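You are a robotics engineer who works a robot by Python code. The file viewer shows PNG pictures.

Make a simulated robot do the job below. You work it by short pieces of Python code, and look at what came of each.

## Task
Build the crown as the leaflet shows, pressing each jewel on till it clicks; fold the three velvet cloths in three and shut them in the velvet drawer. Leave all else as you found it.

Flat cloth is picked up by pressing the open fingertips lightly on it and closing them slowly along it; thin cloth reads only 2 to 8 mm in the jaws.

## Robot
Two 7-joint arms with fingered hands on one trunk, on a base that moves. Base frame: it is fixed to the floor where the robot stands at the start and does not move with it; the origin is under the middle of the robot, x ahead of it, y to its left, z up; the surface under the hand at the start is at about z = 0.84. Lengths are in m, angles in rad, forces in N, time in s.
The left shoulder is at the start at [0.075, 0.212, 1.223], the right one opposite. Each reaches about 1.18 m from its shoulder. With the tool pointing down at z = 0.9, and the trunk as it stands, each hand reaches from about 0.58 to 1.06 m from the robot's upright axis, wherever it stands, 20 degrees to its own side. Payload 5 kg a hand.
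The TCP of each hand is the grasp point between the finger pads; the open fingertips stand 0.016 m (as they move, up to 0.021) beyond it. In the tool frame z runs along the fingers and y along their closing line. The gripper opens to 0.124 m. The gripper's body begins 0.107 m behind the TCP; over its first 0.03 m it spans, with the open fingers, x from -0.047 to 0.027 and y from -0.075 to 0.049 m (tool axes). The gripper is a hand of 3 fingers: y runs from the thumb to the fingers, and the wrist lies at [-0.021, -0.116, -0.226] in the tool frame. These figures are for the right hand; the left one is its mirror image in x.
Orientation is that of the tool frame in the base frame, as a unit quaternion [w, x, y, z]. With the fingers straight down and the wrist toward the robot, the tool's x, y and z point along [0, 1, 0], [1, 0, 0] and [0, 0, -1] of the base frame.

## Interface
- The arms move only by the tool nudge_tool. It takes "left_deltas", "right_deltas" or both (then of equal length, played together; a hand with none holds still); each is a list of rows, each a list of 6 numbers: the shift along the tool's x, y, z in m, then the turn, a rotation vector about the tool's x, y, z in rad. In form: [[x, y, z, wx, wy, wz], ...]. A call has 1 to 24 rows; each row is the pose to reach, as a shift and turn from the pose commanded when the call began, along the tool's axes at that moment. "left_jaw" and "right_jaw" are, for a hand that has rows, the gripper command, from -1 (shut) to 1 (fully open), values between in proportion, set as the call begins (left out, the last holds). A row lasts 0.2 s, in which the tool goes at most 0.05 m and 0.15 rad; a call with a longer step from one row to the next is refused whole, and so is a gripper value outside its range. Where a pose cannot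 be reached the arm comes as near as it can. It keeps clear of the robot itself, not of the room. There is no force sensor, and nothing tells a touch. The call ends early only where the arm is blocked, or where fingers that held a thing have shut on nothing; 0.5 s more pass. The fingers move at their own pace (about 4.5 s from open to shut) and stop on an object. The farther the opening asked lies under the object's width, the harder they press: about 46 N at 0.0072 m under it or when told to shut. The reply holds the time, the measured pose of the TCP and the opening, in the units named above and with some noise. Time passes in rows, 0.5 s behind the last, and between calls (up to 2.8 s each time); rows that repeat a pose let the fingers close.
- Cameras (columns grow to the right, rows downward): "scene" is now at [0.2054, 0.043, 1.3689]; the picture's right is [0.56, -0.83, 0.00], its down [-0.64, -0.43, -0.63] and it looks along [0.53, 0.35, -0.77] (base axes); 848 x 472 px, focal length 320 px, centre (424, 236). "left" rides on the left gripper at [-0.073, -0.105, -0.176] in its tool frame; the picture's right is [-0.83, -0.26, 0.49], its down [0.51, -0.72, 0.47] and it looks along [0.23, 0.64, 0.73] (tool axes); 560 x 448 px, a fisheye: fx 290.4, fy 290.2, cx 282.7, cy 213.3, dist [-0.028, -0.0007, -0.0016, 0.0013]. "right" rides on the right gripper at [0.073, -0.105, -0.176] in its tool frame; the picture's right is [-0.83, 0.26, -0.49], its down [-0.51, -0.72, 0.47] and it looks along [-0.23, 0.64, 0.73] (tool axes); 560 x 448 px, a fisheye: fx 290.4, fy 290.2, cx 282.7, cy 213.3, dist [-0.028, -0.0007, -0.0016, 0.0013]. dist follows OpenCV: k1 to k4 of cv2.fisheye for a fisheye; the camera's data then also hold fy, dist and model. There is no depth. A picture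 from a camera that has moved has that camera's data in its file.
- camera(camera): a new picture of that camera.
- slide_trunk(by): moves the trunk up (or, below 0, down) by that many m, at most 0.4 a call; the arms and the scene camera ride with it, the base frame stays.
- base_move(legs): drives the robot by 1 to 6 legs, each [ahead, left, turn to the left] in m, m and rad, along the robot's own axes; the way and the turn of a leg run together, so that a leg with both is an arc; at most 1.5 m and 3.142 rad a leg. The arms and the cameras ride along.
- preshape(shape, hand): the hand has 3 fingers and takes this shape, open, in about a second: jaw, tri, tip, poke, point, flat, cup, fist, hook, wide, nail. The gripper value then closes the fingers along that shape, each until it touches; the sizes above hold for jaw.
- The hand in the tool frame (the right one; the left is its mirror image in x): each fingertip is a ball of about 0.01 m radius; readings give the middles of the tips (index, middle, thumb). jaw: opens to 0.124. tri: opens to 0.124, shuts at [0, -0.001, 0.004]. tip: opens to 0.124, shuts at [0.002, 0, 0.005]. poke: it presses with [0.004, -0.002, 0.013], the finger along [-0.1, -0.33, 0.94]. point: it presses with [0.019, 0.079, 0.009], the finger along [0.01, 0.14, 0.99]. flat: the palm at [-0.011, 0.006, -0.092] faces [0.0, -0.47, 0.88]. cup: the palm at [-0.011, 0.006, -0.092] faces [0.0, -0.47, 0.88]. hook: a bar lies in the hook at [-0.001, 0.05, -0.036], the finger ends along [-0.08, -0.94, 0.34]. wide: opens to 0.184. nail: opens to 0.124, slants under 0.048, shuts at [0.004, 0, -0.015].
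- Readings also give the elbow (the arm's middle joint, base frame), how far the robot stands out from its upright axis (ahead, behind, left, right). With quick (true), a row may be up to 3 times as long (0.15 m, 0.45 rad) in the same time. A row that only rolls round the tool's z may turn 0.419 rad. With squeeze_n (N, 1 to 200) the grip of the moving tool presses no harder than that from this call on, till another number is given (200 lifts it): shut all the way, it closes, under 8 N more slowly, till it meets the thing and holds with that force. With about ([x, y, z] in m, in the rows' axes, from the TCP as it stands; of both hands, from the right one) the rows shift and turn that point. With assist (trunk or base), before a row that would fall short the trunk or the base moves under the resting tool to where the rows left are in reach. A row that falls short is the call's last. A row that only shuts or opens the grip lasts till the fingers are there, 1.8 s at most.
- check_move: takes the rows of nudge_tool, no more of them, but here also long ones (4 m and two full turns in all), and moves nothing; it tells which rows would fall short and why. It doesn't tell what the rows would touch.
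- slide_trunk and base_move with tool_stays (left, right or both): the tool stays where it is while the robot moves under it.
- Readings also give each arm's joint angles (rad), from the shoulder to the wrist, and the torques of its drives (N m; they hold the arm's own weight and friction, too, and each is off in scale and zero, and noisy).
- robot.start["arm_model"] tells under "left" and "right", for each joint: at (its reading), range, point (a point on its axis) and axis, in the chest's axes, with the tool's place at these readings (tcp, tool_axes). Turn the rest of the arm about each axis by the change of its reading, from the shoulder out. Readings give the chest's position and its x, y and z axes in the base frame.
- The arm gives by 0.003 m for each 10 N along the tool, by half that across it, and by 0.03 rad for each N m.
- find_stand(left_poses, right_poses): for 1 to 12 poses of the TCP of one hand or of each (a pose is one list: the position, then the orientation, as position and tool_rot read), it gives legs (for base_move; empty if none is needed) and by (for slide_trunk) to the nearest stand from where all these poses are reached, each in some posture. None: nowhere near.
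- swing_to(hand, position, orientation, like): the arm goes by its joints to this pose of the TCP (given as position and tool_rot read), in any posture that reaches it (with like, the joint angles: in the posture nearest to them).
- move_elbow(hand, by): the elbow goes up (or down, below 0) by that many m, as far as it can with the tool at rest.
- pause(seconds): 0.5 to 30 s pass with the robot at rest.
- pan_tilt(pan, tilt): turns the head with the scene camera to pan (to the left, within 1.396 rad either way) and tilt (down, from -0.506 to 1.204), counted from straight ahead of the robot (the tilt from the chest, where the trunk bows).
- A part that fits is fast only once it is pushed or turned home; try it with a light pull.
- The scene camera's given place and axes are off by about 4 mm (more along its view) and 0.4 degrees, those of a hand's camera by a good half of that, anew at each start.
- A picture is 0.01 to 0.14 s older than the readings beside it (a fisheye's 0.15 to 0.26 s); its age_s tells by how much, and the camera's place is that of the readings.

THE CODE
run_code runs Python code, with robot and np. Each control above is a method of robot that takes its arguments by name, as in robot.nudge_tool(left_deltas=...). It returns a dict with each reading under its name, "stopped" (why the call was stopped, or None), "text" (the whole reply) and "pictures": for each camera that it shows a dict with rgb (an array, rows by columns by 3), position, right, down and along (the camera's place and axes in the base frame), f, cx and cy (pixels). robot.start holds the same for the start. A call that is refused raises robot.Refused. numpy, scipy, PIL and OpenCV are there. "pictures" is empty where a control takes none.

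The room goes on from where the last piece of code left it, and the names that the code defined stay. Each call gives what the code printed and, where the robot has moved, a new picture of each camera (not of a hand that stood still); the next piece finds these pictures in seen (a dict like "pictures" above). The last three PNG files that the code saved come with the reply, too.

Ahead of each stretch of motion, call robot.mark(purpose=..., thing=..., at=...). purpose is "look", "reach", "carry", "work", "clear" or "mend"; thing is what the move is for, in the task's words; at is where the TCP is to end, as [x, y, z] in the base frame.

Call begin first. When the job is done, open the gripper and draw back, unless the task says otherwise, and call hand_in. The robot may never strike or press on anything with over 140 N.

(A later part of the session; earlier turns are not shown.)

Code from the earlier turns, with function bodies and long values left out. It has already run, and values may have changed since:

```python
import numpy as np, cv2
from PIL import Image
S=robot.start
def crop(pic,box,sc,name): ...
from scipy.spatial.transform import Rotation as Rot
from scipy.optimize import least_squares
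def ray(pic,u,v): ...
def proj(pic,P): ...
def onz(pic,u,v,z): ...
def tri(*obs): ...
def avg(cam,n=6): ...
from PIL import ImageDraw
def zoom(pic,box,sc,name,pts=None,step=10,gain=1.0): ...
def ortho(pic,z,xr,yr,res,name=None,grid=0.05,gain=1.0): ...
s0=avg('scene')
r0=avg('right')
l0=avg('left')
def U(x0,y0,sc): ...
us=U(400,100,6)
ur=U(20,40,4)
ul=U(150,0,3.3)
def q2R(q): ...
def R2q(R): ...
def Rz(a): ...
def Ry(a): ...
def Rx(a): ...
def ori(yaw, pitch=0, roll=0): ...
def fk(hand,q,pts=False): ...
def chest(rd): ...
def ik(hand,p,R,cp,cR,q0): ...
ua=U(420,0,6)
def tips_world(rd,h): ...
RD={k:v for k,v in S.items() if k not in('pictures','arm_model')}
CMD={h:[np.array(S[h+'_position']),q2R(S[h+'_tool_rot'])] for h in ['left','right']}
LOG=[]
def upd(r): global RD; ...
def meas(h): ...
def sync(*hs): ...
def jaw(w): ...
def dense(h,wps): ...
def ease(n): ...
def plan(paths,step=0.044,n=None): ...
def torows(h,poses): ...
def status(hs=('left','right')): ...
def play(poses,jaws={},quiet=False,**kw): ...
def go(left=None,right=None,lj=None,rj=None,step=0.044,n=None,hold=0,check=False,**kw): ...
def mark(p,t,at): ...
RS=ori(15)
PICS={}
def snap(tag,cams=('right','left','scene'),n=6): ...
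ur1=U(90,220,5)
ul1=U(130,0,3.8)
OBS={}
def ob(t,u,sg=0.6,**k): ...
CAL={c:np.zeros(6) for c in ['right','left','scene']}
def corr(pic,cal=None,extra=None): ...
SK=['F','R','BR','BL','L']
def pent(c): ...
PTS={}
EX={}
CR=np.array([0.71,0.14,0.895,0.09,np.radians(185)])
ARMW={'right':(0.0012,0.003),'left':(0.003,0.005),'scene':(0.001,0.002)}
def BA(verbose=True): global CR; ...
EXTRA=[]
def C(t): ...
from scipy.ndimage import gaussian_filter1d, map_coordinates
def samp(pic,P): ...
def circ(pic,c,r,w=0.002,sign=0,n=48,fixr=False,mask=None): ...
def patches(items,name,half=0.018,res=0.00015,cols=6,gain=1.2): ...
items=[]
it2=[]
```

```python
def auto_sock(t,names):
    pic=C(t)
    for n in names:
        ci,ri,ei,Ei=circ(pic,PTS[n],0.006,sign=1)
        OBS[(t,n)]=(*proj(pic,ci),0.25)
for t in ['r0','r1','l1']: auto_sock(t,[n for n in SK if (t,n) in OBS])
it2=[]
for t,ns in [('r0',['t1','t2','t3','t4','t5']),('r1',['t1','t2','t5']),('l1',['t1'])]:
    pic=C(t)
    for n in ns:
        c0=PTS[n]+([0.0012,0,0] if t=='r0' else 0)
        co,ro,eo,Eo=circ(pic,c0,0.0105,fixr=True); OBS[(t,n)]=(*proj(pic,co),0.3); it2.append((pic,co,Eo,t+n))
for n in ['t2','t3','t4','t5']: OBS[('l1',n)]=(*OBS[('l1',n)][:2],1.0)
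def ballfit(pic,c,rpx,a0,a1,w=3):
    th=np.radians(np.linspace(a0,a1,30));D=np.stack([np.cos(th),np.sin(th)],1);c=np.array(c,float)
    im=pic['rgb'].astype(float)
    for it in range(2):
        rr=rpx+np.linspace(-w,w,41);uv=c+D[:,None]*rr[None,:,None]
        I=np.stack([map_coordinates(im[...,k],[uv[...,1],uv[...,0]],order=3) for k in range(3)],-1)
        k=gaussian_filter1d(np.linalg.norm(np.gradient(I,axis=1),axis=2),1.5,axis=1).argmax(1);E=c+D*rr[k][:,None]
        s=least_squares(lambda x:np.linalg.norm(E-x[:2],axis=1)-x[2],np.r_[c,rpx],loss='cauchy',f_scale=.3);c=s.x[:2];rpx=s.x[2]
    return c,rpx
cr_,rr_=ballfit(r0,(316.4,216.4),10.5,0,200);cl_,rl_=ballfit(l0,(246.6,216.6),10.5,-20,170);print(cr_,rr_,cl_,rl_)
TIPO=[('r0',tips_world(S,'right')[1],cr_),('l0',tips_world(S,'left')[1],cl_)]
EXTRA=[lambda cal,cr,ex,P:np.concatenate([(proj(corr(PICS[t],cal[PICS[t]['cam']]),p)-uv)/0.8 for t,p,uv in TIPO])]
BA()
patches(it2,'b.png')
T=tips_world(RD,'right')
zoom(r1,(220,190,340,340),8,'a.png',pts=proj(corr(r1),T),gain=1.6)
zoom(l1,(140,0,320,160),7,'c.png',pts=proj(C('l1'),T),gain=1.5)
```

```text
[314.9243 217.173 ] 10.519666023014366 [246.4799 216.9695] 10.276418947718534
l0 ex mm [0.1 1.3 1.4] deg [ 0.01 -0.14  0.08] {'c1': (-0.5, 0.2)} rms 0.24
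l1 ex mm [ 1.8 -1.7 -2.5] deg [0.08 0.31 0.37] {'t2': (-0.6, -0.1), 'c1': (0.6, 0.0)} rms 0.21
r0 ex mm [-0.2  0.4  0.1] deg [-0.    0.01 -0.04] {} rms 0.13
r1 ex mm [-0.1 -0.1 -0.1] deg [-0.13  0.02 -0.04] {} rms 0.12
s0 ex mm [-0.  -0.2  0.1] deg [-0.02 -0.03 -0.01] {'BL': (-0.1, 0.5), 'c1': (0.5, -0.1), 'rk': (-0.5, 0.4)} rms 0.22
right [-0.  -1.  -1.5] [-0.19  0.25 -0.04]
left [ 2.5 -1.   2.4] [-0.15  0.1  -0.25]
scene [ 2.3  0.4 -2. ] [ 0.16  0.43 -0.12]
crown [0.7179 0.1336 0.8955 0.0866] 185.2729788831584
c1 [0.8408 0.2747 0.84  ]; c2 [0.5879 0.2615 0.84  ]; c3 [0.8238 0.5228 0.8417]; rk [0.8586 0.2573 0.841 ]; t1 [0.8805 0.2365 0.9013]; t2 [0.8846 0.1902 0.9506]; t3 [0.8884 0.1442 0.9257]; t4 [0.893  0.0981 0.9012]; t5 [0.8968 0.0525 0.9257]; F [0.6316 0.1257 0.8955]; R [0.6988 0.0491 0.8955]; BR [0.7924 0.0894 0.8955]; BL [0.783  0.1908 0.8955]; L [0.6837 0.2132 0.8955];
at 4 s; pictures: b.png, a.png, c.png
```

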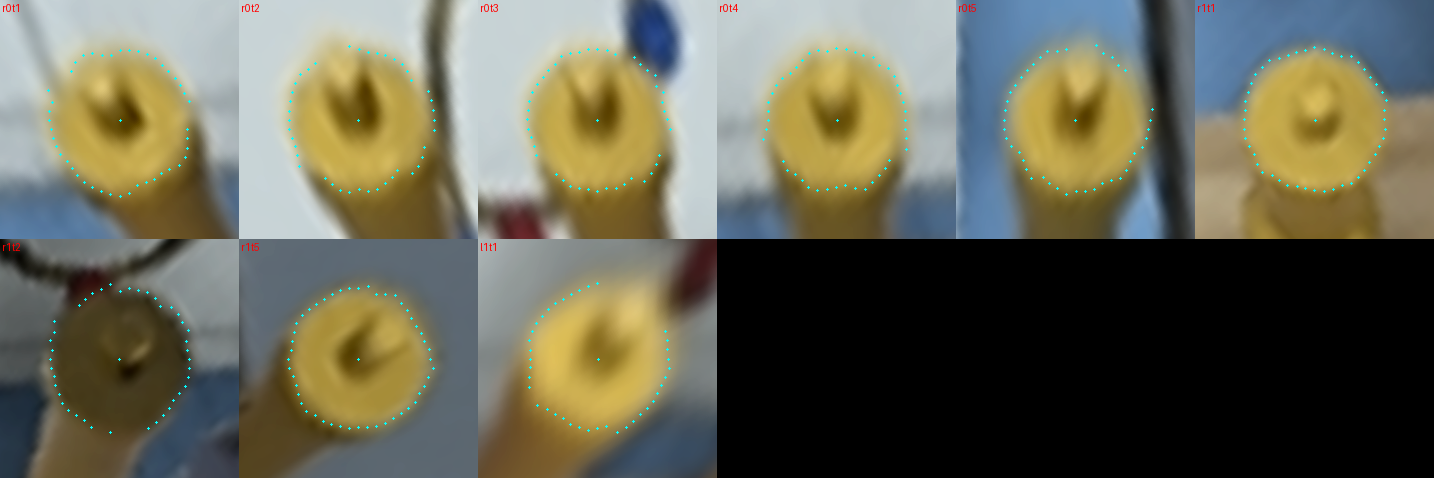

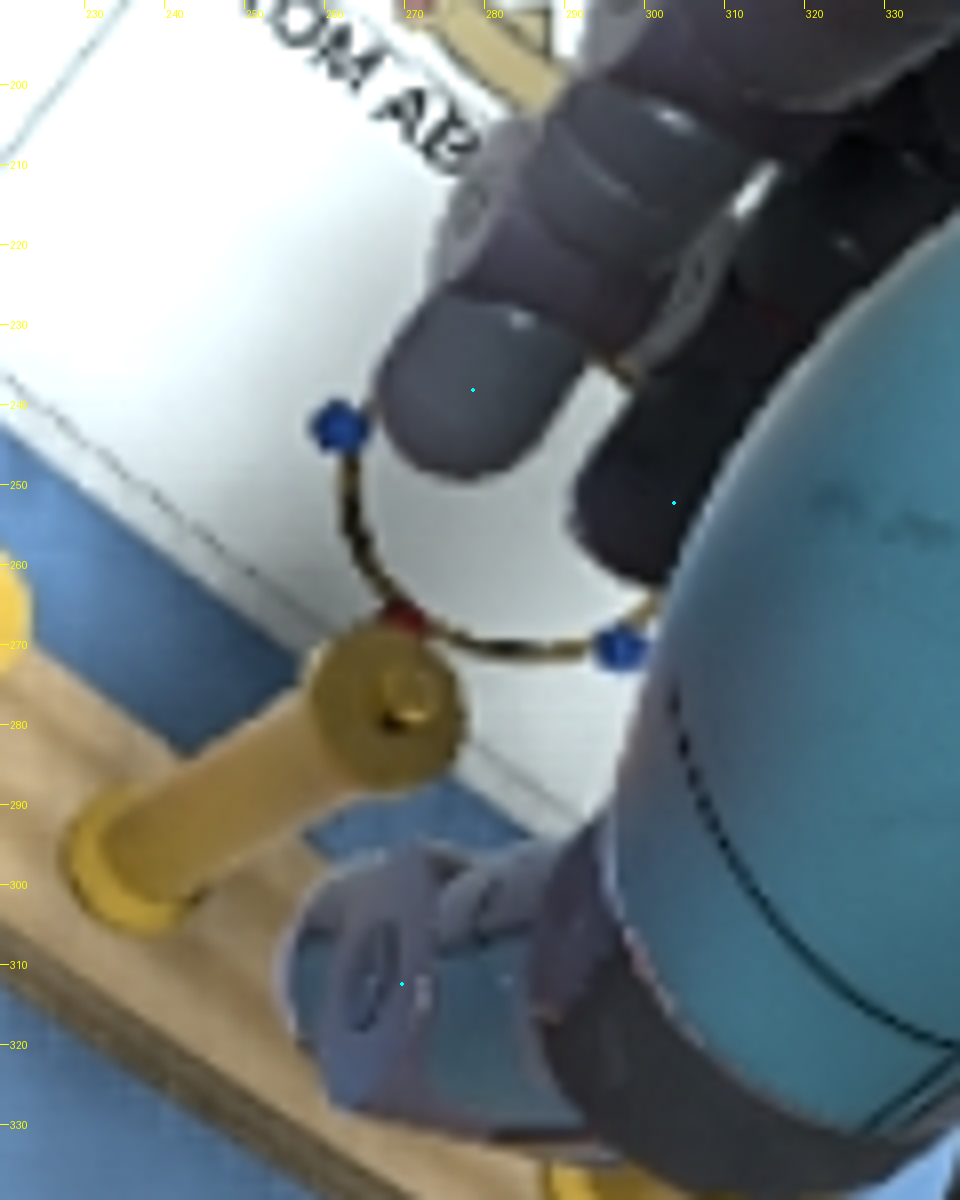

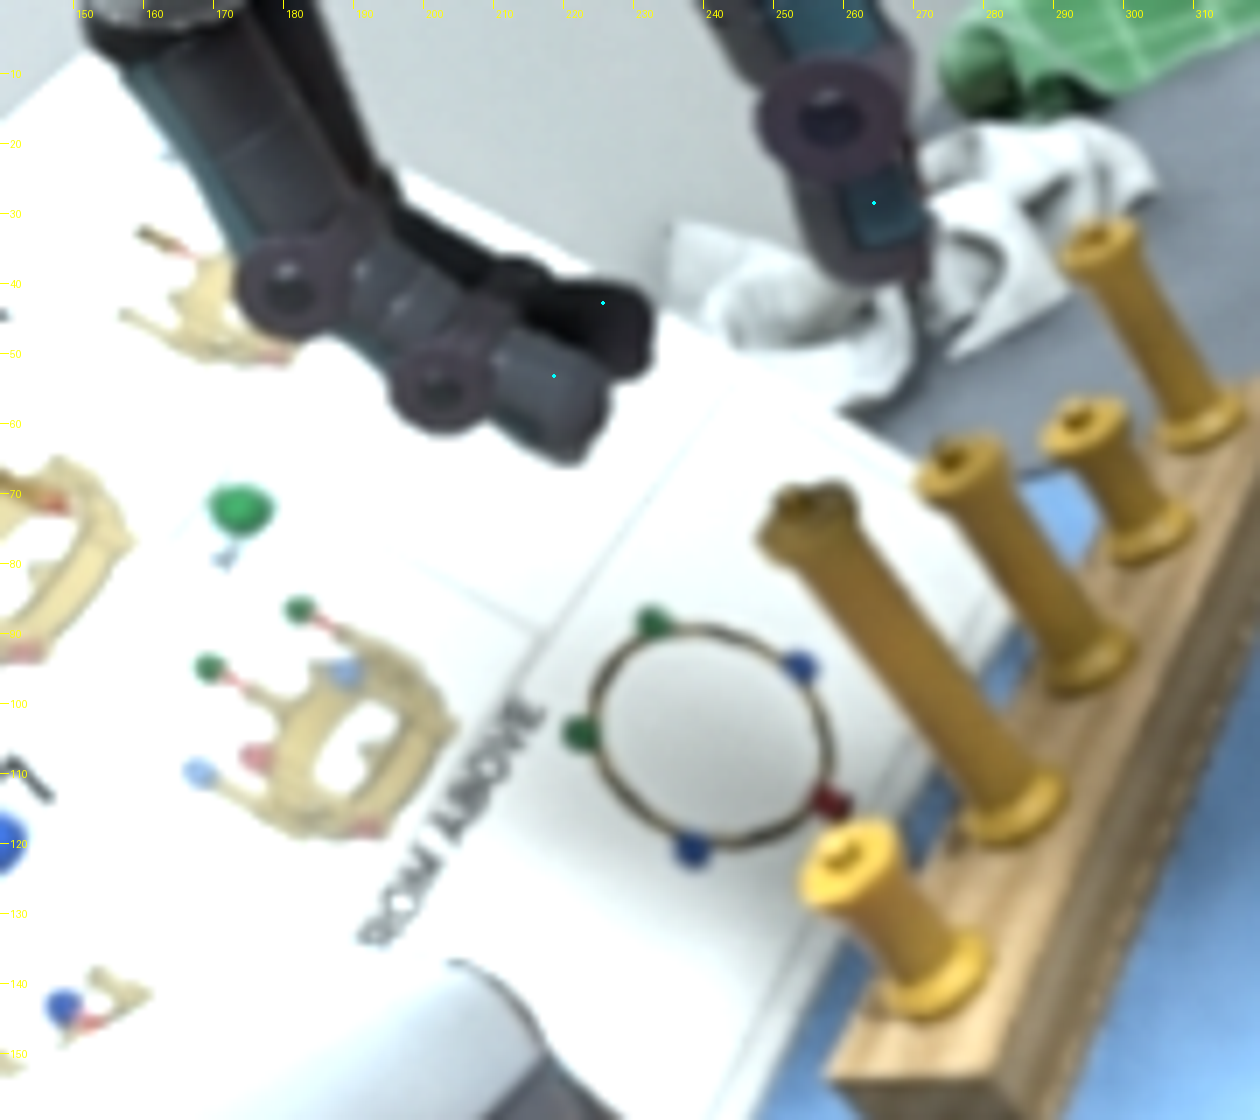

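```python
ua1=U(120,0,5); uc1=U(140,0,7); ud1=U(220,190,8)
ob('r1',ud1,dBl=(339,427),dBr=(621,649)); ob('l1',uc1,dBl=(692,851),dBr=(799,667),dG1=(581,733),dG2=(654,622),g7=(241,510),b6=(3,843))
ob('r0',ur,dBr=(830,243),dG1=(769,112),dG2=(850,154),lbl=(184,35),lbr=(950,420))
ob('r1',ua1,b6=(797,611),r5=(480,368))
ob('s0',ua,g7=(831,548),b6=(592,490),r5=(369,435),dG1=(718,788),dG2=(805,812),lbl=(73,776))
ob('l0',ul,lbl=(423,243))
OBS[('r0','g7')]=(*U(20,0,4)(917,78),0.6)
RT=[(tips_world(RD,'right')[0],np.array([218.4,55.8])),(tips_world(RD,'right')[2],np.array([262.5,29.5]))]
EXTRA.append(lambda cal,cr,ex,P:np.concatenate([(proj(corr(PICS['l1'],cal['left'],ex['l1']),p+ex['r1'][:3])-uv)/1.2 for p,uv in RT]))
del OBS[('r0','lbr')]
BA()
Lp=np.array([PTS[n] for n in ['dBl','dBr','dG1','dG2','g7','b6','lbl','r5']]); m=Lp.mean(0); nrm=np.linalg.svd(Lp-m)[2][2]; nrm*=-np.sign(nrm[0]); print(nrm,(Lp-m)@nrm)
LEAF=(m,nrm)
def leafd(p): return (np.asarray(p)-LEAF[0])@LEAF[1]
def onplane(pic,u,v,p0,n):
    o,d=ray(pic,u,v); return o+d*((p0-o)@n)/(d@n)
print('corners',onplane(C('s0'),*ua(253,62),*LEAF),onplane(C('s0'),*ua(1310,255),*LEAF),onplane(C('r0'),*ur(950,420),*LEAF))
p,R=meas('right')
for nm,xy in [('MCP',(130,5)),('PIP',(288,290)),('DIP',(441,391))]:
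    print(nm,R.T@(onplane(C('l1'),*uc1(*xy),p+R[:,0]*0.022,R[:,0])-p))
print('thumbIP',R.T@(onplane(C('l1'),*uc1(830,120),p+R[:,0]*0.012,R[:,0])-p))
for n in ['t1','t2','t3','t4','t5']:
    for yaw in (15,30): print(n,yaw,leafd(PTS[n]+[0,0,-0.012]+ori(yaw)@[0,0.075,-0.012]).round(4),end='; ')
```

```text
l0 ex mm [0.1 0.9 1.7] deg [ 0.03 -0.19  0.05] {} rms 0.23
l1 ex mm [ 1.  -2.5 -2. ] deg [0.09 0.31 0.38] {'t2': (-0.6, -0.0), 'c1': (0.7, -0.0), 'b6': (-1.2, -0.1)} rms 0.28
r0 ex mm [-0.3  0.4  0.1] deg [-0.01 -0.01 -0.07] {} rms 0.15
r1 ex mm [ 0.1  0.  -0.2] deg [-0.19  0.11 -0.08] {'b6': (-0.1, 0.5)} rms 0.15
s0 ex mm [ 0.  -0.2  0.1] deg [-0.02 -0.02 -0.01] {'t2': (0.0, -0.5), 'c1': (0.6, -0.2)} rms 0.22
right [-0.3 -0.8 -3. ] [-0.2   0.28 -0.06]
left [ 2.7 -1.1  1.6] [-0.15  0.07 -0.22]
scene [ 2.8 -0.2 -1.7] [ 0.13  0.38 -0.08]
crown [0.7165 0.1336 0.8968 0.0865] 185.25358443055254
b6 [1.0213 0.2937 0.9954]; c1 [0.8391 0.2743 0.8415]; c2 [0.587  0.2613 0.8413]; c3 [0.8224 0.5219 0.8434]; dBl [0.96   0.2087 0.8805]; dBr [0.9646 0.1478 0.8805]; dG1 [0.9789 0.1977 0.9112]; dG2 [0.9815 0.1603 0.9114]; g7 [1.0286 0.1934 0.9961]; lbl [0.9202 0.4858 0.8463]; r5 [1.0128 0.3945 0.9967]; rk [0.8569 0.2569 0.8424]; t1 [0.8786 0.2362 0.9027]; t2 [0.8828 0.1901 0.9518]; t3 [0.8866 0.1442 0.927 ]; t4 [0.8912 0.0981 0.9025]; t5 [0.8949 0.0527 0.9271]; F [0.6303 0.1257 0.8968]; R [0.6974 0.0493 0.8968]; BR [0.7908 0.0894 0.8968]; BL [0.7815 0.1907 0.8968]; L [0.6823 0.2131 0.8968]; 
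[-0.8634 -0.064   0.5005] [ 0.0002  0.0001 -0.      0.0002 -0.0003 -0.0007 -0.0003  0.0008]
corners [1.0698 0.4979 1.1066] [1.1008 0.078  1.1064] [0.9508 0.0675 0.8463]
MCP [ 0.022   0.0355 -0.0965]
PIP [ 0.022   0.0509 -0.0383]
DIP [ 0.022   0.0408 -0.0075]
thumbIP [ 0.012  -0.041  -0.0166]
t1 15 0.0159; t1 30 0.0213; t2 15 0.0399; t2 30 0.0452; t3 15 0.0272; t3 30 0.0325; t4 15 0.0138; t4 30 0.0191; t5 15 0.0259; t5 30 0.0312;
at 4 s; pictures: none, as the robot has not moved
```

```python
OFF=np.array([-0.0004,0.0019,0])
g=PTS['t2']-RS@OFF+[0,0,-0.018]
mark('reach','tall spike',g)
r=go(right=[[g[0]-0.003,g[1]+0.0005,0.985],[g[0],g[1],0.96],g],step=0.025)
snap(2)
def cyl(c,r,n=24): 
    th=np.linspace(0,2*np.pi,n,endpoint=False); return np.array(c)+r*np.stack([np.cos(th),np.sin(th),0*th],1)
T=tips_world(RD,'right')
zoom(r2,(190,180,350,360),6.5,'a.png',pts=proj(corr(r2),np.r_[T,cyl(PTS['t2'],0.0105)]),gain=1.6)
zoom(l2,(180,10,340,160),7,'b.png',pts=proj(corr(l2,None,EX['l1']),T),gain=1.5)
print(RD['right_fingertips'])
```

```text
t 5.7
right pos [0.8808 0.1899 0.9343] err mm [-0.0361 -0.1367  0.5238] rot err deg [0.07 0.09 0.11] open 0.0384
[[0.012, 0.03, 0.0044], [-0.0129, 0.0301, 0.0041], [0.0, -0.0313, 0.0041]]
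at 6 s; pictures: scene, right, a.png, b.png
```

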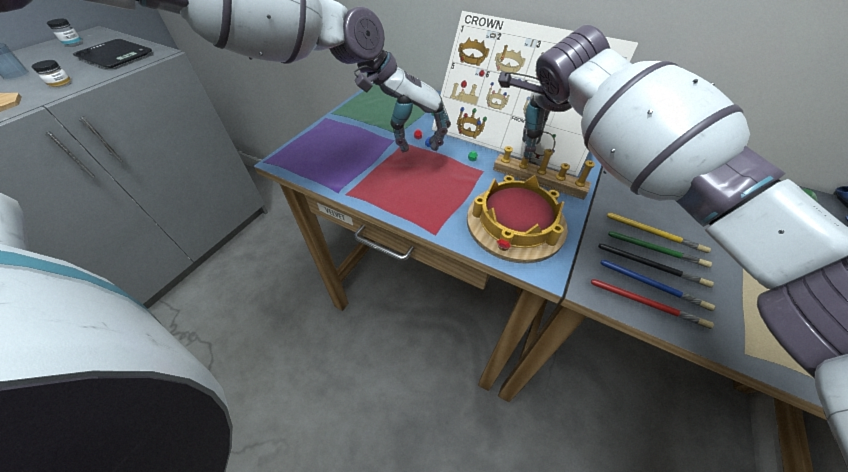

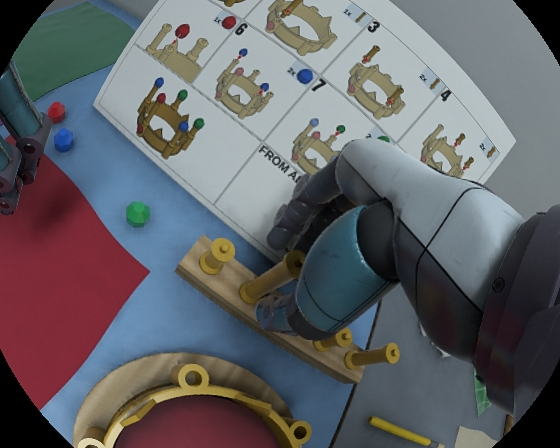

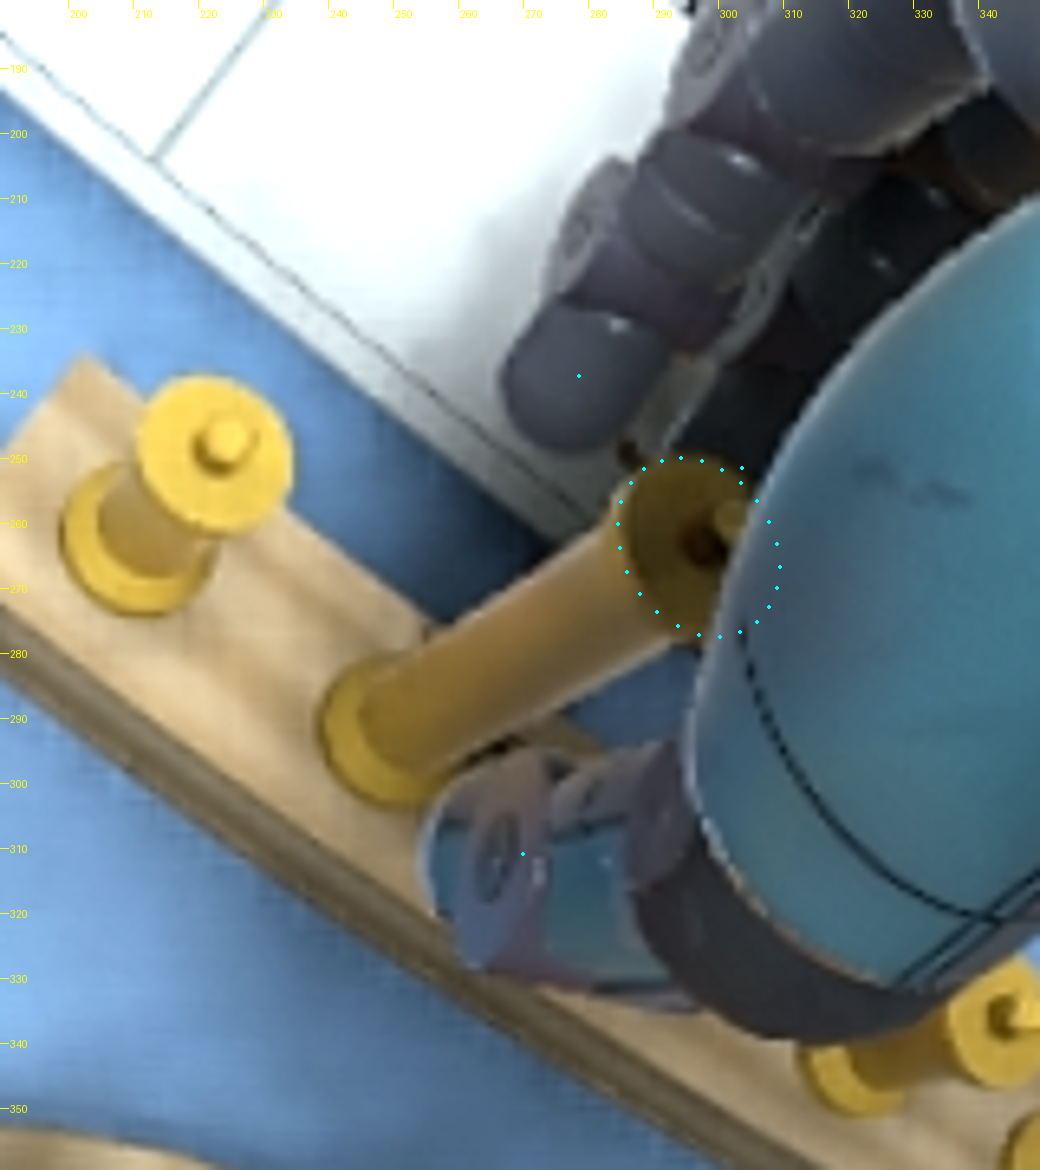

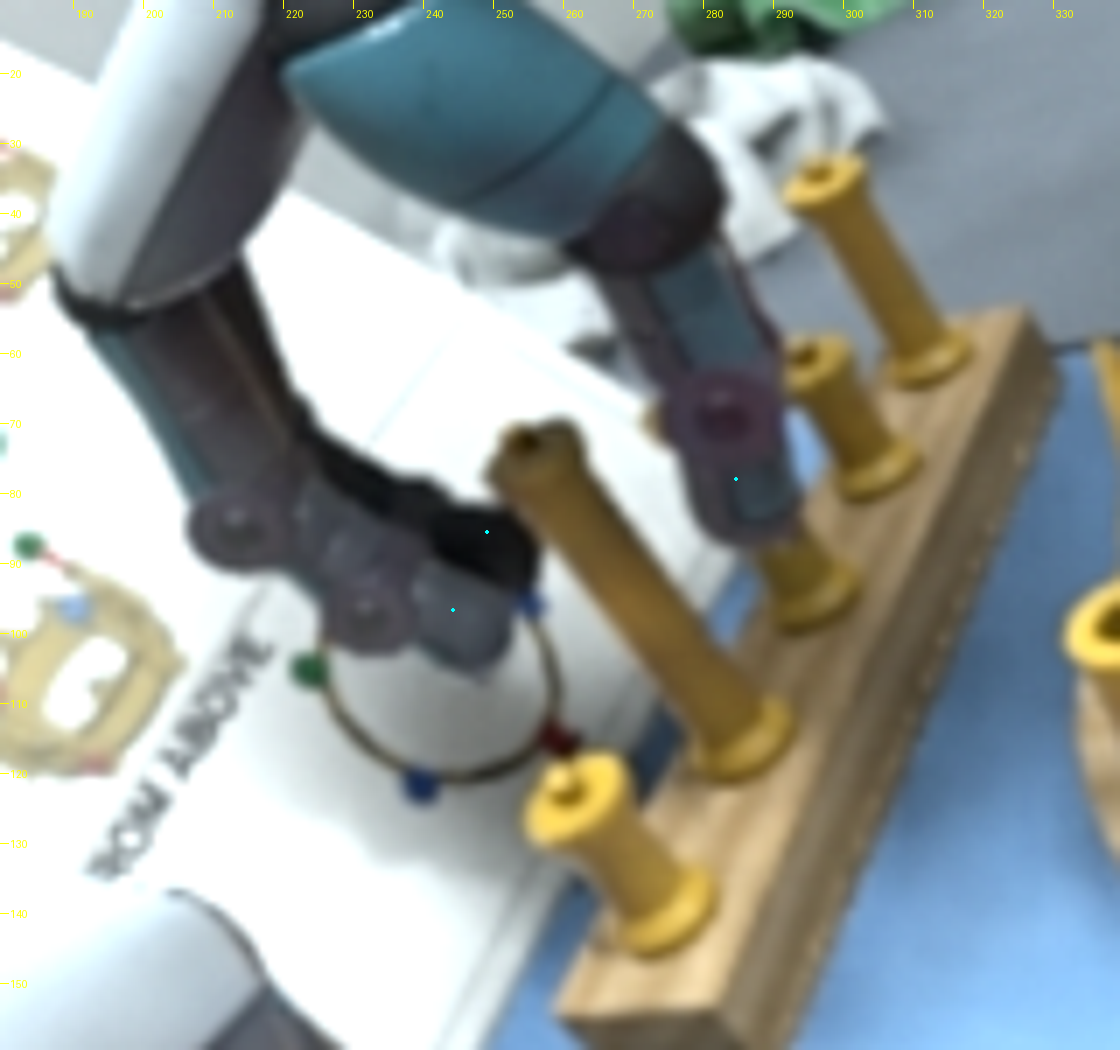

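```python
def grip(h,val=-1,sq=None,rows=1):
    kw={} if sq is None else {'squeeze_n':sq}
    r=play({h:[tuple(CMD[h])]*rows},{h:val},**kw); print(RD[h+'_fingertips']); return r
r=grip('right',-1,25)
snap(3)
T=tips_world(RD,'right')
zoom(r3,(190,180,350,360),6.5,'a.png',pts=proj(corr(r3),np.r_[T,cyl(PTS['t2'],0.0105)]),gain=1.6)
zoom(l3,(180,10,340,160),7,'b.png',pts=proj(corr(l3,None,EX['l1']),T),gain=1.5)
```

```text
t 7.8
right pos [0.8809 0.19   0.9338] err mm [ 0.0639 -0.0367  0.0238] rot err deg [0.14 0.18 0.11] open 0.003
[[0.0129, 0.0072, 0.0049], [-0.0136, 0.0123, 0.0045], [0.0005, -0.0119, 0.0028]]
at 8 s; pictures: scene, right, a.png, b.png
```

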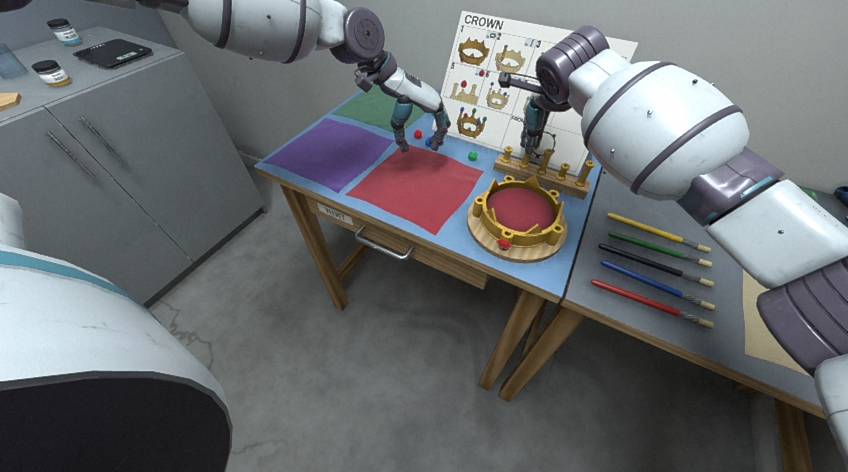

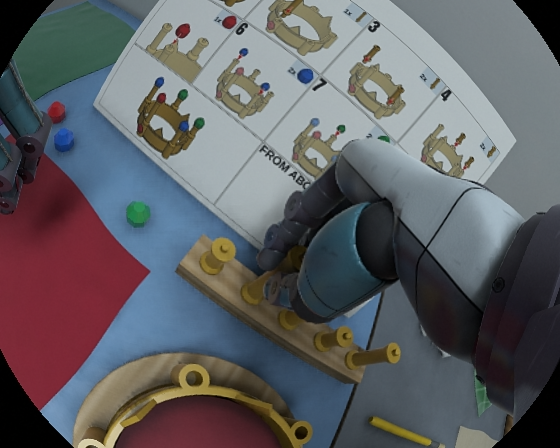

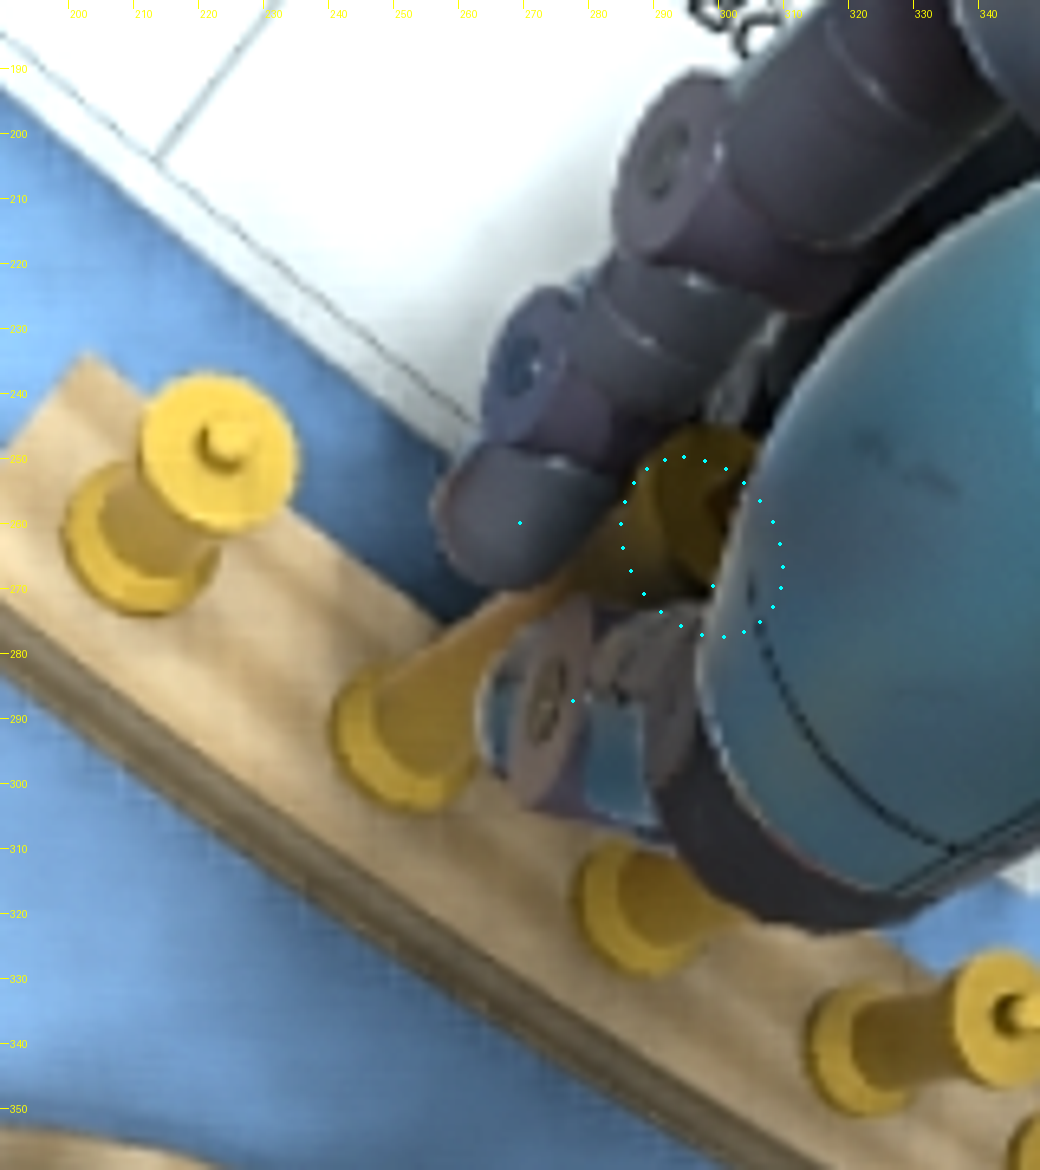

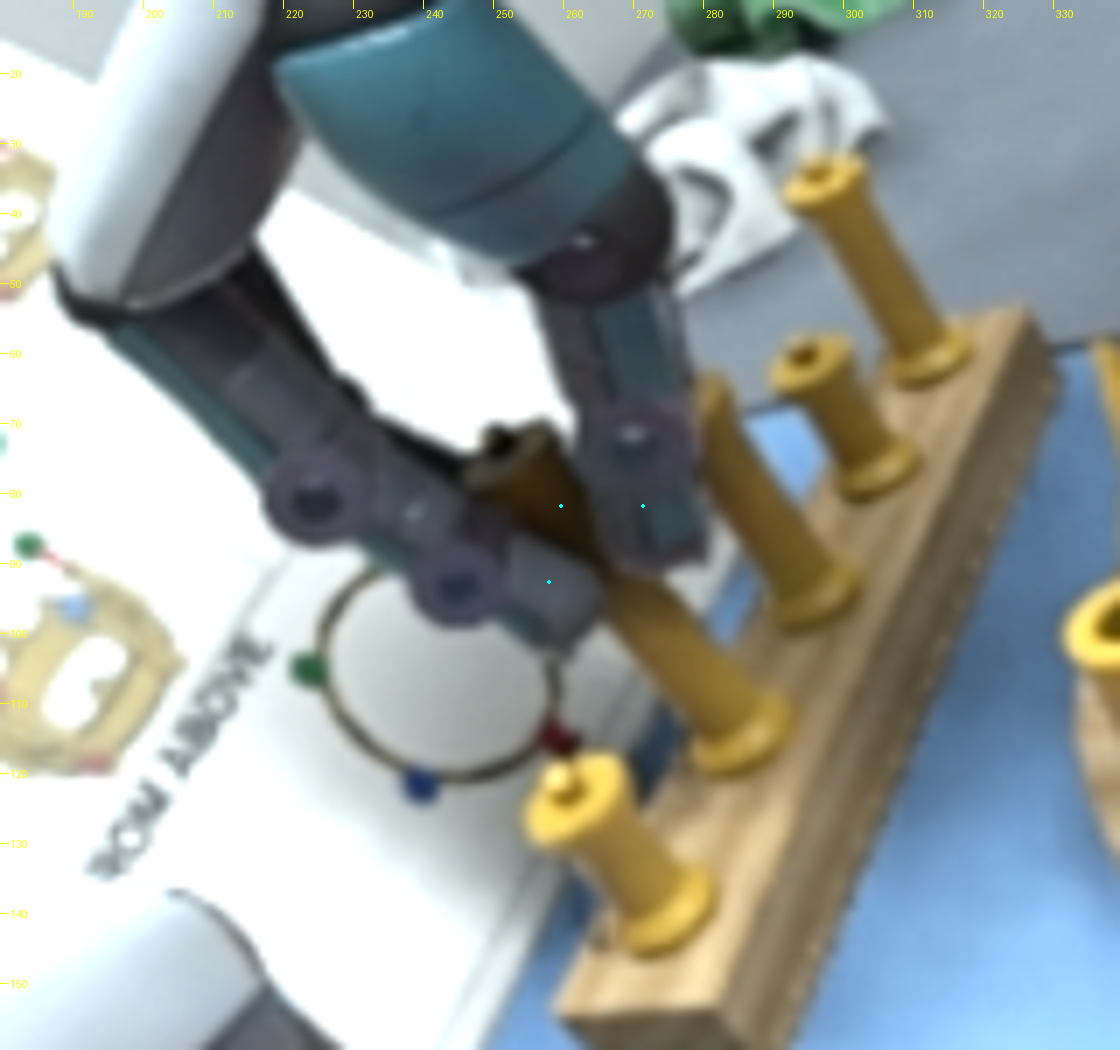

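```python
mark('carry','tall spike',[0.63,0.126,1.0])
p=CMD['right'][0]
r=go(right=[p+[0.0007,0,0.02],p+[0.001,0,0.045]],step=0.014)
snap(4)
T=tips_world(RD,'right')
zoom(r4,(190,200,330,340),7.5,'a.png',pts=proj(corr(r4),T),gain=1.6)
zoom(l4,(190,10,330,160),7,'b.png',pts=proj(corr(l4,None,EX['l1']),T),gain=1.5)
print(RD['right_fingertips'])
```

```text
t 9.3
right pos [0.8816 0.1897 0.9789] err mm [-0.2361 -0.3367  0.1238] rot err deg [0.07 0.09 0.21] open 0.0019
[[0.0123, 0.0087, 0.0049], [-0.0136, 0.0123, 0.0045], [-0.0015, -0.0119, 0.0036]]
at 9 s; pictures: scene, right, a.png, b.png
```

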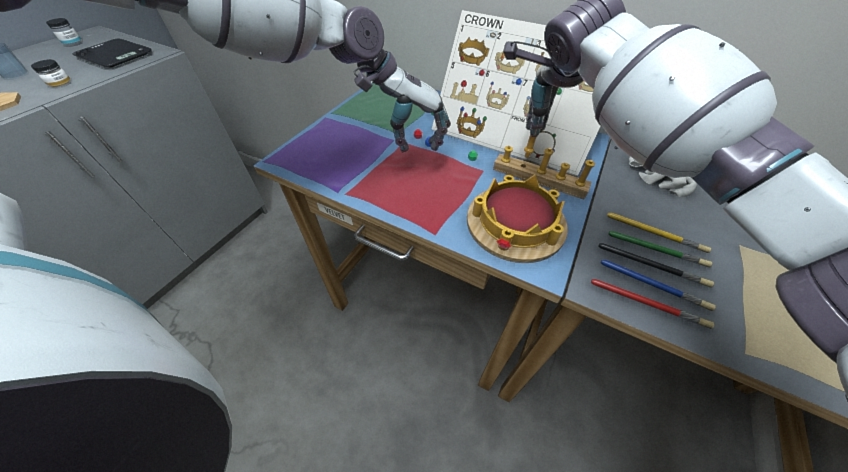

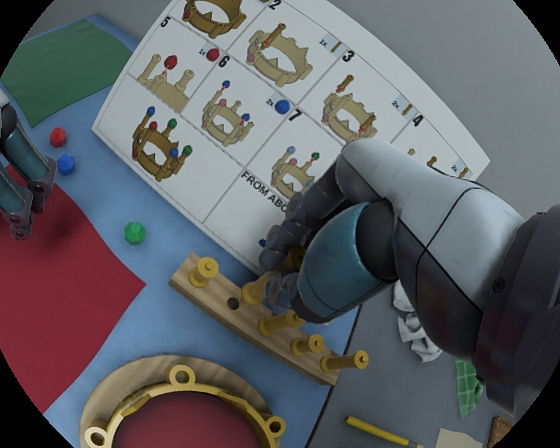

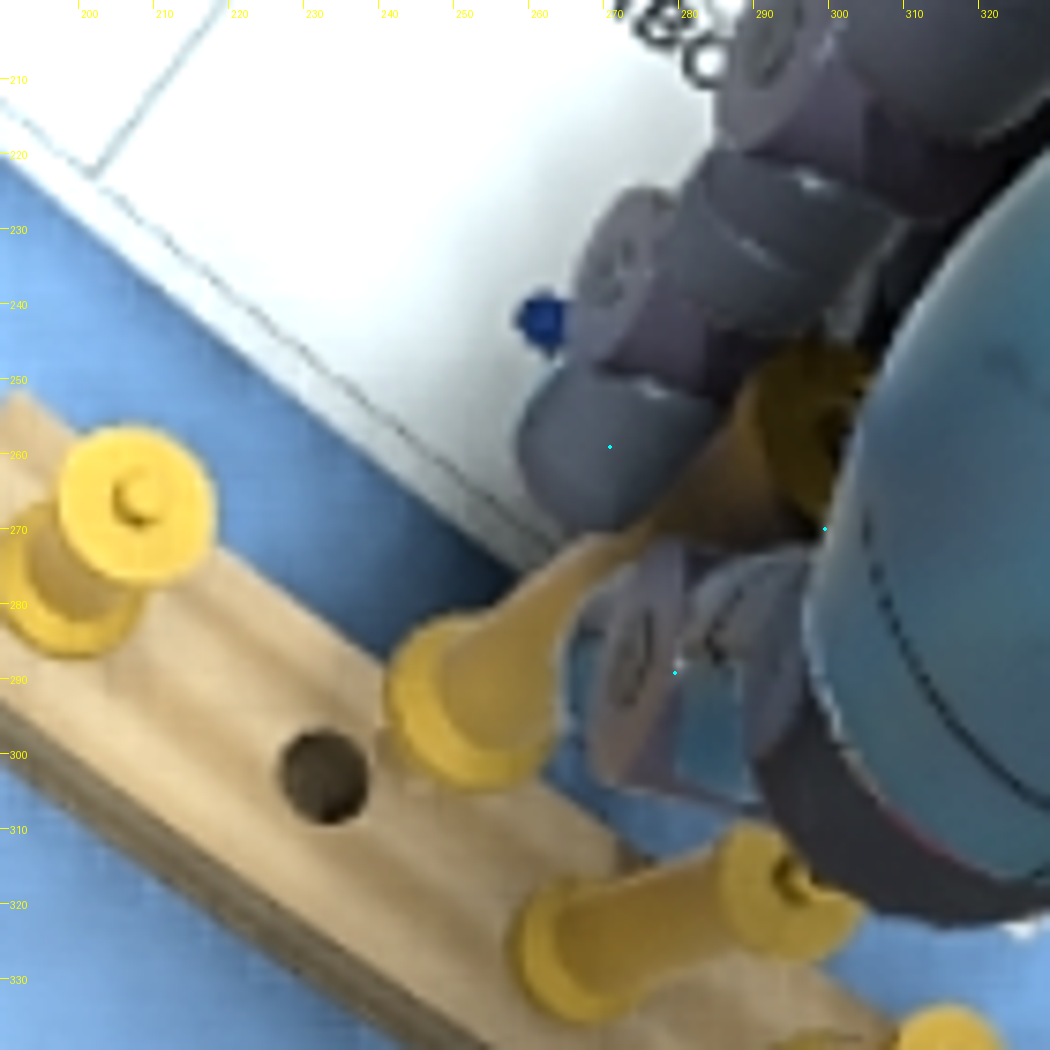

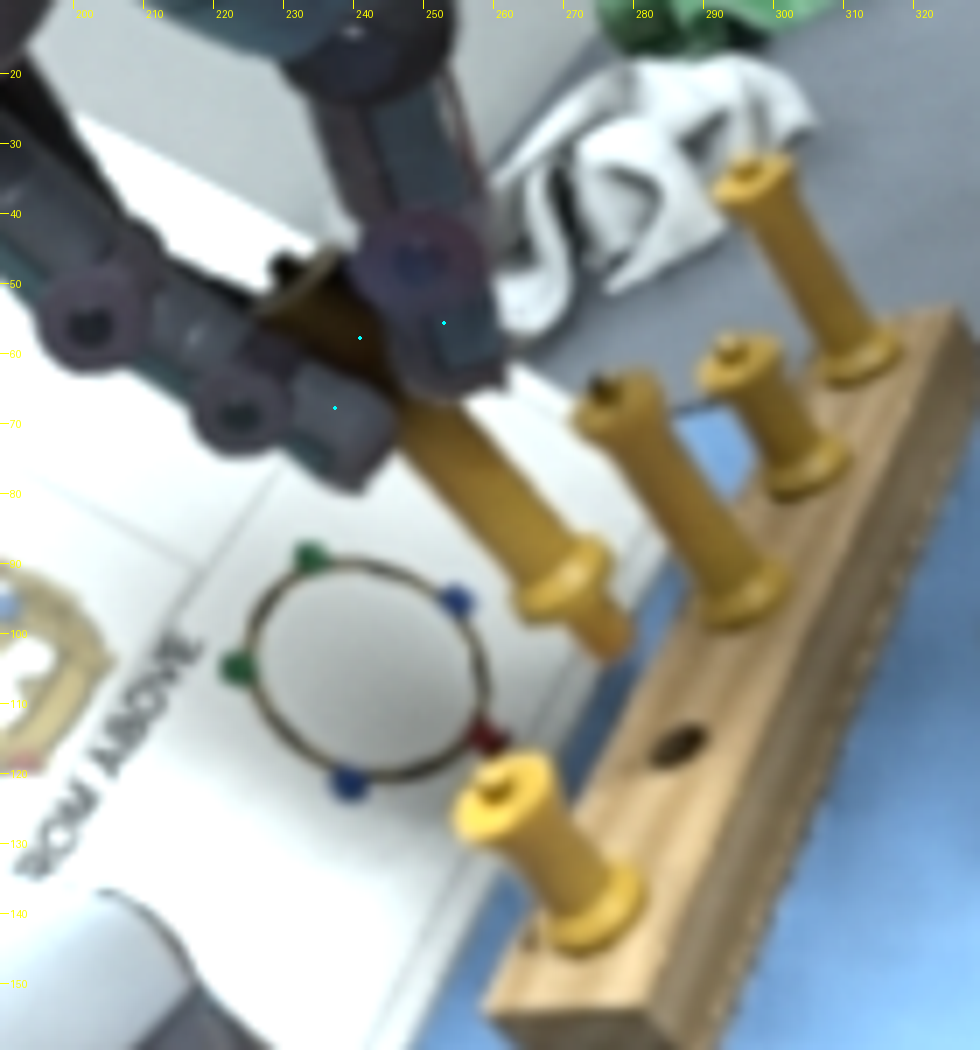

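```python
from scipy.spatial import cKDTree
def spike_prof(L,rp=0.0056,lp=0.017,rc=0.0113,rs=0.008):
    return np.array([(-lp,rp-0.001),(-lp+0.0015,rp),(-1e-5,rp),(0,rc),(0.0025,rc),(0.006,rs),(L-0.005,rs),(L-0.001,0.0105),(L,0.0105),(L+1e-5,0.003),(L+0.007,0.003)])
def axR(tx,ty): return Rot.from_rotvec([tx,ty,0]).as_matrix()
def contour(pic,prof,o,Rm,sc=10,ds=1.0):
    th=np.linspace(0,2*np.pi,120,endpoint=False); D=np.stack([np.cos(th),np.sin(th),0*th],1)
    rings=[];seg=[]
    for i in range(len(prof)-1):
        k=max(2,int(np.hypot(*(prof[i+1]-prof[i]))/0.0006)+1)
        for a in np.linspace(0,1,k)[(0 if i==0 else 1):]:
            h,rr=prof[i]*(1-a)+prof[i+1]*a; rings.append(D*rr+[0,0,h])
    M=np.array(rings); uv=proj(pic,o+M@Rm.T)
    lo=uv.reshape(-1,2).min(0)-3; hi=uv.reshape(-1,2).max(0)+3
    im=np.zeros((int((hi[1]-lo[1])*sc),int((hi[0]-lo[0])*sc)),np.uint8)
    for i in range(len(M)-1):
        cv2.fillConvexPoly(im,cv2.convexHull(np.round((uv[i:i+2].reshape(-1,2)-lo)*sc).astype(np.int32)),1)
    c=max(cv2.findContours(im,cv2.RETR_EXTERNAL,cv2.CHAIN_APPROX_NONE)[0],key=len)[:,0].astype(float)
    cs=gaussian_filter1d(c,6,axis=0,mode='wrap'); t=np.roll(cs,-3,0)-np.roll(cs,3,0); t/=np.linalg.norm(t,axis=1)[:,None]
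    nr=np.stack([-t[:,1],t[:,0]],1); st=max(1,int(ds*sc)); c=c[::st];nr=nr[::st]
    q=np.round(c+nr*3).astype(int)
    if im[q[:,1],q[:,0]].mean()>.5: nr=-nr
    c=c/sc+lo; i=cKDTree(uv.reshape(-1,2)).query(c+nr*0.3)[1]
    return M.reshape(-1,3)[i],uv.reshape(-1,2)[i],nr
def edges(pic,uv,nr,w):
    if 'spl' not in pic:
        from scipy.ndimage import spline_filter
        pic['spl']=[spline_filter(pic['rgb'][...,k].astype(float)) for k in range(3)]
    s=np.linspace(-w,w,int(w*10)+1); X=uv[:,None]+nr[:,None]*s[None,:,None]
    I=np.stack([map_coordinates(pic['spl'][k],[X[...,1],X[...,0]],order=3,prefilter=False,mode='nearest') for k in range(3)],-1)
    g=gaussian_filter1d(np.linalg.norm(np.gradient(I,s,axis=1),axis=2),1.5,axis=1); k=g.argmax(1)
    E=uv+nr*s[k][:,None]
    col=lambda X:np.stack([map_coordinates(pic['spl'][k],[X[...,1],X[...,0]],order=3,prefilter=False,mode='nearest') for k in range(3)],-1)
    return E,g.max(1)*((k>0)&(k<len(s)-1)),col(E-nr*1.8),col(E+nr*1.8)
gold=lambda c:(c[:,2]<0.62*c[:,0])&(c[:,1]>0.55*c[:,0])
def fitrev(views,prof,o,tilt=(0,0),sig=(0.01,0.01,0.01,0.1,0.1),inside=gold,ws=(3,2.5,2,1.5),draw=None,sc=7,gain=1.5):
    # views: (pic, selector(M,uv,outside colour))
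    x0=np.r_[o,tilt];x=x0.copy();sig=np.array(sig)
    for w in ws:
        data=[]
        for pic,sel in views:
            M,uv,nr=contour(pic,prof,x[:3],axR(*x[3:])); E,g,ci,co=edges(pic,uv,nr,w)
            ok=(g>5)&inside(ci)
            if sel is not None: ok&=sel(M,uv,co)
            data.append((pic,M[ok],E[ok],nr[ok]))
        def f(x): return np.concatenate([((proj(p,x[:3]+M@axR(*x[3:]).T)-E)*n).sum(1)/0.5 for p,M,E,n in data]+[(x-x0)/sig])
        s=least_squares(f,x,loss='soft_l1',x_scale=[.001]*3+[.01]*2); x=s.x
    sd=np.sqrt(np.diag(np.linalg.inv(s.jac.T@s.jac)))
    print('fit o',x[:3],'tilt deg',np.degrees(x[3:]).round(2),'sd mm/deg',(sd*[1e3,1e3,1e3,57,57]).round(2),'n',[len(d[1]) for d in data],'med',np.median(np.abs(s.fun))*.5)
    if draw:
        tiles=[]
        for (pic,M,E,n) in data:
            _,uv,_=contour(pic,prof,x[:3],axR(*x[3:]),ds=1.5); c=(uv.max(0)+uv.min(0))/2; hw=int(max(np.ptp(uv,axis=0).max()/2+12,25)); k=680/(2*hw)
            x0_,y0_=int(c[0]-hw),int(c[1]-hw)
            I=Image.fromarray(np.clip(pic['rgb']*float(gain),0,255).astype(np.uint8)).crop((x0_,y0_,x0_+2*hw,y0_+2*hw)).resize((680,680),Image.BICUBIC);d=ImageDraw.Draw(I)
            for pts,cl in((uv,(0,255,255)),(E,(255,0,255))):
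                for p in pts:
                    X,Y=(p-[x0_,y0_]+.5)*k; d.ellipse([X-1,Y-1,X+1,Y+1],fill=cl)
            tiles.append(np.array(I))
        Image.fromarray(np.hstack(tiles)).save(draw)
    return x
# tie new pictures to the world model
def auto_top(t,names):
    pic=C(t)
    for n in names:
        co,ro,eo,Eo=circ(pic,PTS[n],0.0105,fixr=True); OBS[(t,n)]=(*proj(pic,co),0.3)
auto_sock('r2',['BL','BR']);auto_top('r2',['t1','t4','t5']);auto_sock('r4',['BL','BR','L']);auto_top('r4',['t1','t4','t5'])
ob('r4',U(190,200,7.5),0.3,h2=(324,777));ob('l1',U(190,10,7),0.5,h2=(679,747))
BA()
EX['l4']=EX['l1'].copy(); EX['l2']=EX['l1'].copy()
print('hole',circ(C('r4'),PTS['h2'],0.006,sign=1)[:3])
x=fitrev([(C('r2'),None),(C('l1'),None)],spike_prof(0.04)[3:],PTS['t1']-[0,0,0.04],draw='a.png')
notfinger=lambda co:co.sum(1)>230
x=fitrev([(C('r4'),lambda M,uv,co:(uv[:,0]<266)&~((uv[:,0]>262)&(uv[:,1]>280))|((uv[:,1]<247)&(uv[:,0]<304))),(C('l4'),lambda M,uv,co:(M[:,2]<0.045))],spike_prof(0.09),PTS['h2']+[0,0,0.045],tilt=(0,0.04),draw='b.png')
```

```text
l0 ex mm [0.2 0.9 1.9] deg [ 0.02 -0.2   0.05] {'BL': (0.5, -0.4)} rms 0.23
l1 ex mm [ 1.  -2.7 -1.5] deg [0.12 0.3  0.4 ] {'t2': (-0.6, -0.0), 'c1': (0.7, -0.0), 'b6': (-1.1, -0.1), 'h2': (-0.5, 0.2)} rms 0.28
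r0 ex mm [-0.4  0.4  0.5] deg [ 0.01 -0.04 -0.04] {} rms 0.14
r1 ex mm [-0.1 -0.1  0.3] deg [-0.17  0.1  -0.04] {'b6': (-0.1, 0.5)} rms 0.15
r2 ex mm [ 0. -0. -0.] deg [-0.04  0.02  0.01] {} rms 0.05
r4 ex mm [ 0.1  0.2 -1. ] deg [-0.02  0.01 -0.08] {} rms 0.08
s0 ex mm [ 0.1 -0.2  0.1] deg [-0.02 -0.03 -0.01] {'BL': (-0.1, 0.5), 'c1': (0.6, -0.1)} rms 0.22
right [-0.6 -0.7 -2.9] [-0.2   0.34 -0.07]
left [ 2.8 -1.2  1.4] [-0.17  0.07 -0.23]
scene [ 2.8 -0.4 -1.7] [ 0.15  0.39 -0.1 ]
crown [0.7164 0.1336 0.8973 0.0864] 185.26596872751668
b6 [1.0211 0.2937 0.9959]; c1 [0.8391 0.2743 0.842 ]; c2 [0.5871 0.2612 0.8418]; c3 [0.8224 0.5218 0.8439]; dBl [0.96   0.2087 0.881 ]; dBr [0.9646 0.1478 0.881 ]; dG1 [0.9789 0.1977 0.9117]; dG2 [0.9816 0.1603 0.9119]; g7 [1.0286 0.1935 0.9966]; h2 [0.8828 0.1903 0.866 ]; lbl [0.9202 0.4857 0.8467]; r5 [1.0125 0.3944 0.9973]; rk [0.8569 0.2569 0.8429]; t1 [0.8787 0.2362 0.9031]; t2 [0.8827 0.1901 0.9523]; t3 [0.8865 0.1442 0.9275]; t4 [0.8912 0.0983 0.9029]; t5 [0.8948 0.0527 0.9277]; F [0.6304 0.1257 0.8973]; R [0.6974 0.0494 0.8973]; BR [0.7907 0.0895 0.8973]; BL [0.7814 0.1906 0.8973]; L [0.6823 0.213  0.8973]; 
hole (array([0.883 , 0.1902, 0.866 ]), np.float64(0.007064854432591537), 0.14546920756029197)
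fit o [0.8794 0.2365 0.8659] tilt deg [ 0.2  -3.34] sd mm/deg [0.23 0.14 0.42 0.25 0.34] n [96, 67] med 0.4241716101395253
fit o [0.8834 0.1883 0.9115] tilt deg [-2.28  1.25] sd mm/deg [0.21 0.14 0.33 0.27 0.32] n [55, 78] med 0.2996649515833512
at 9 s; pictures: a.png, b.png
```

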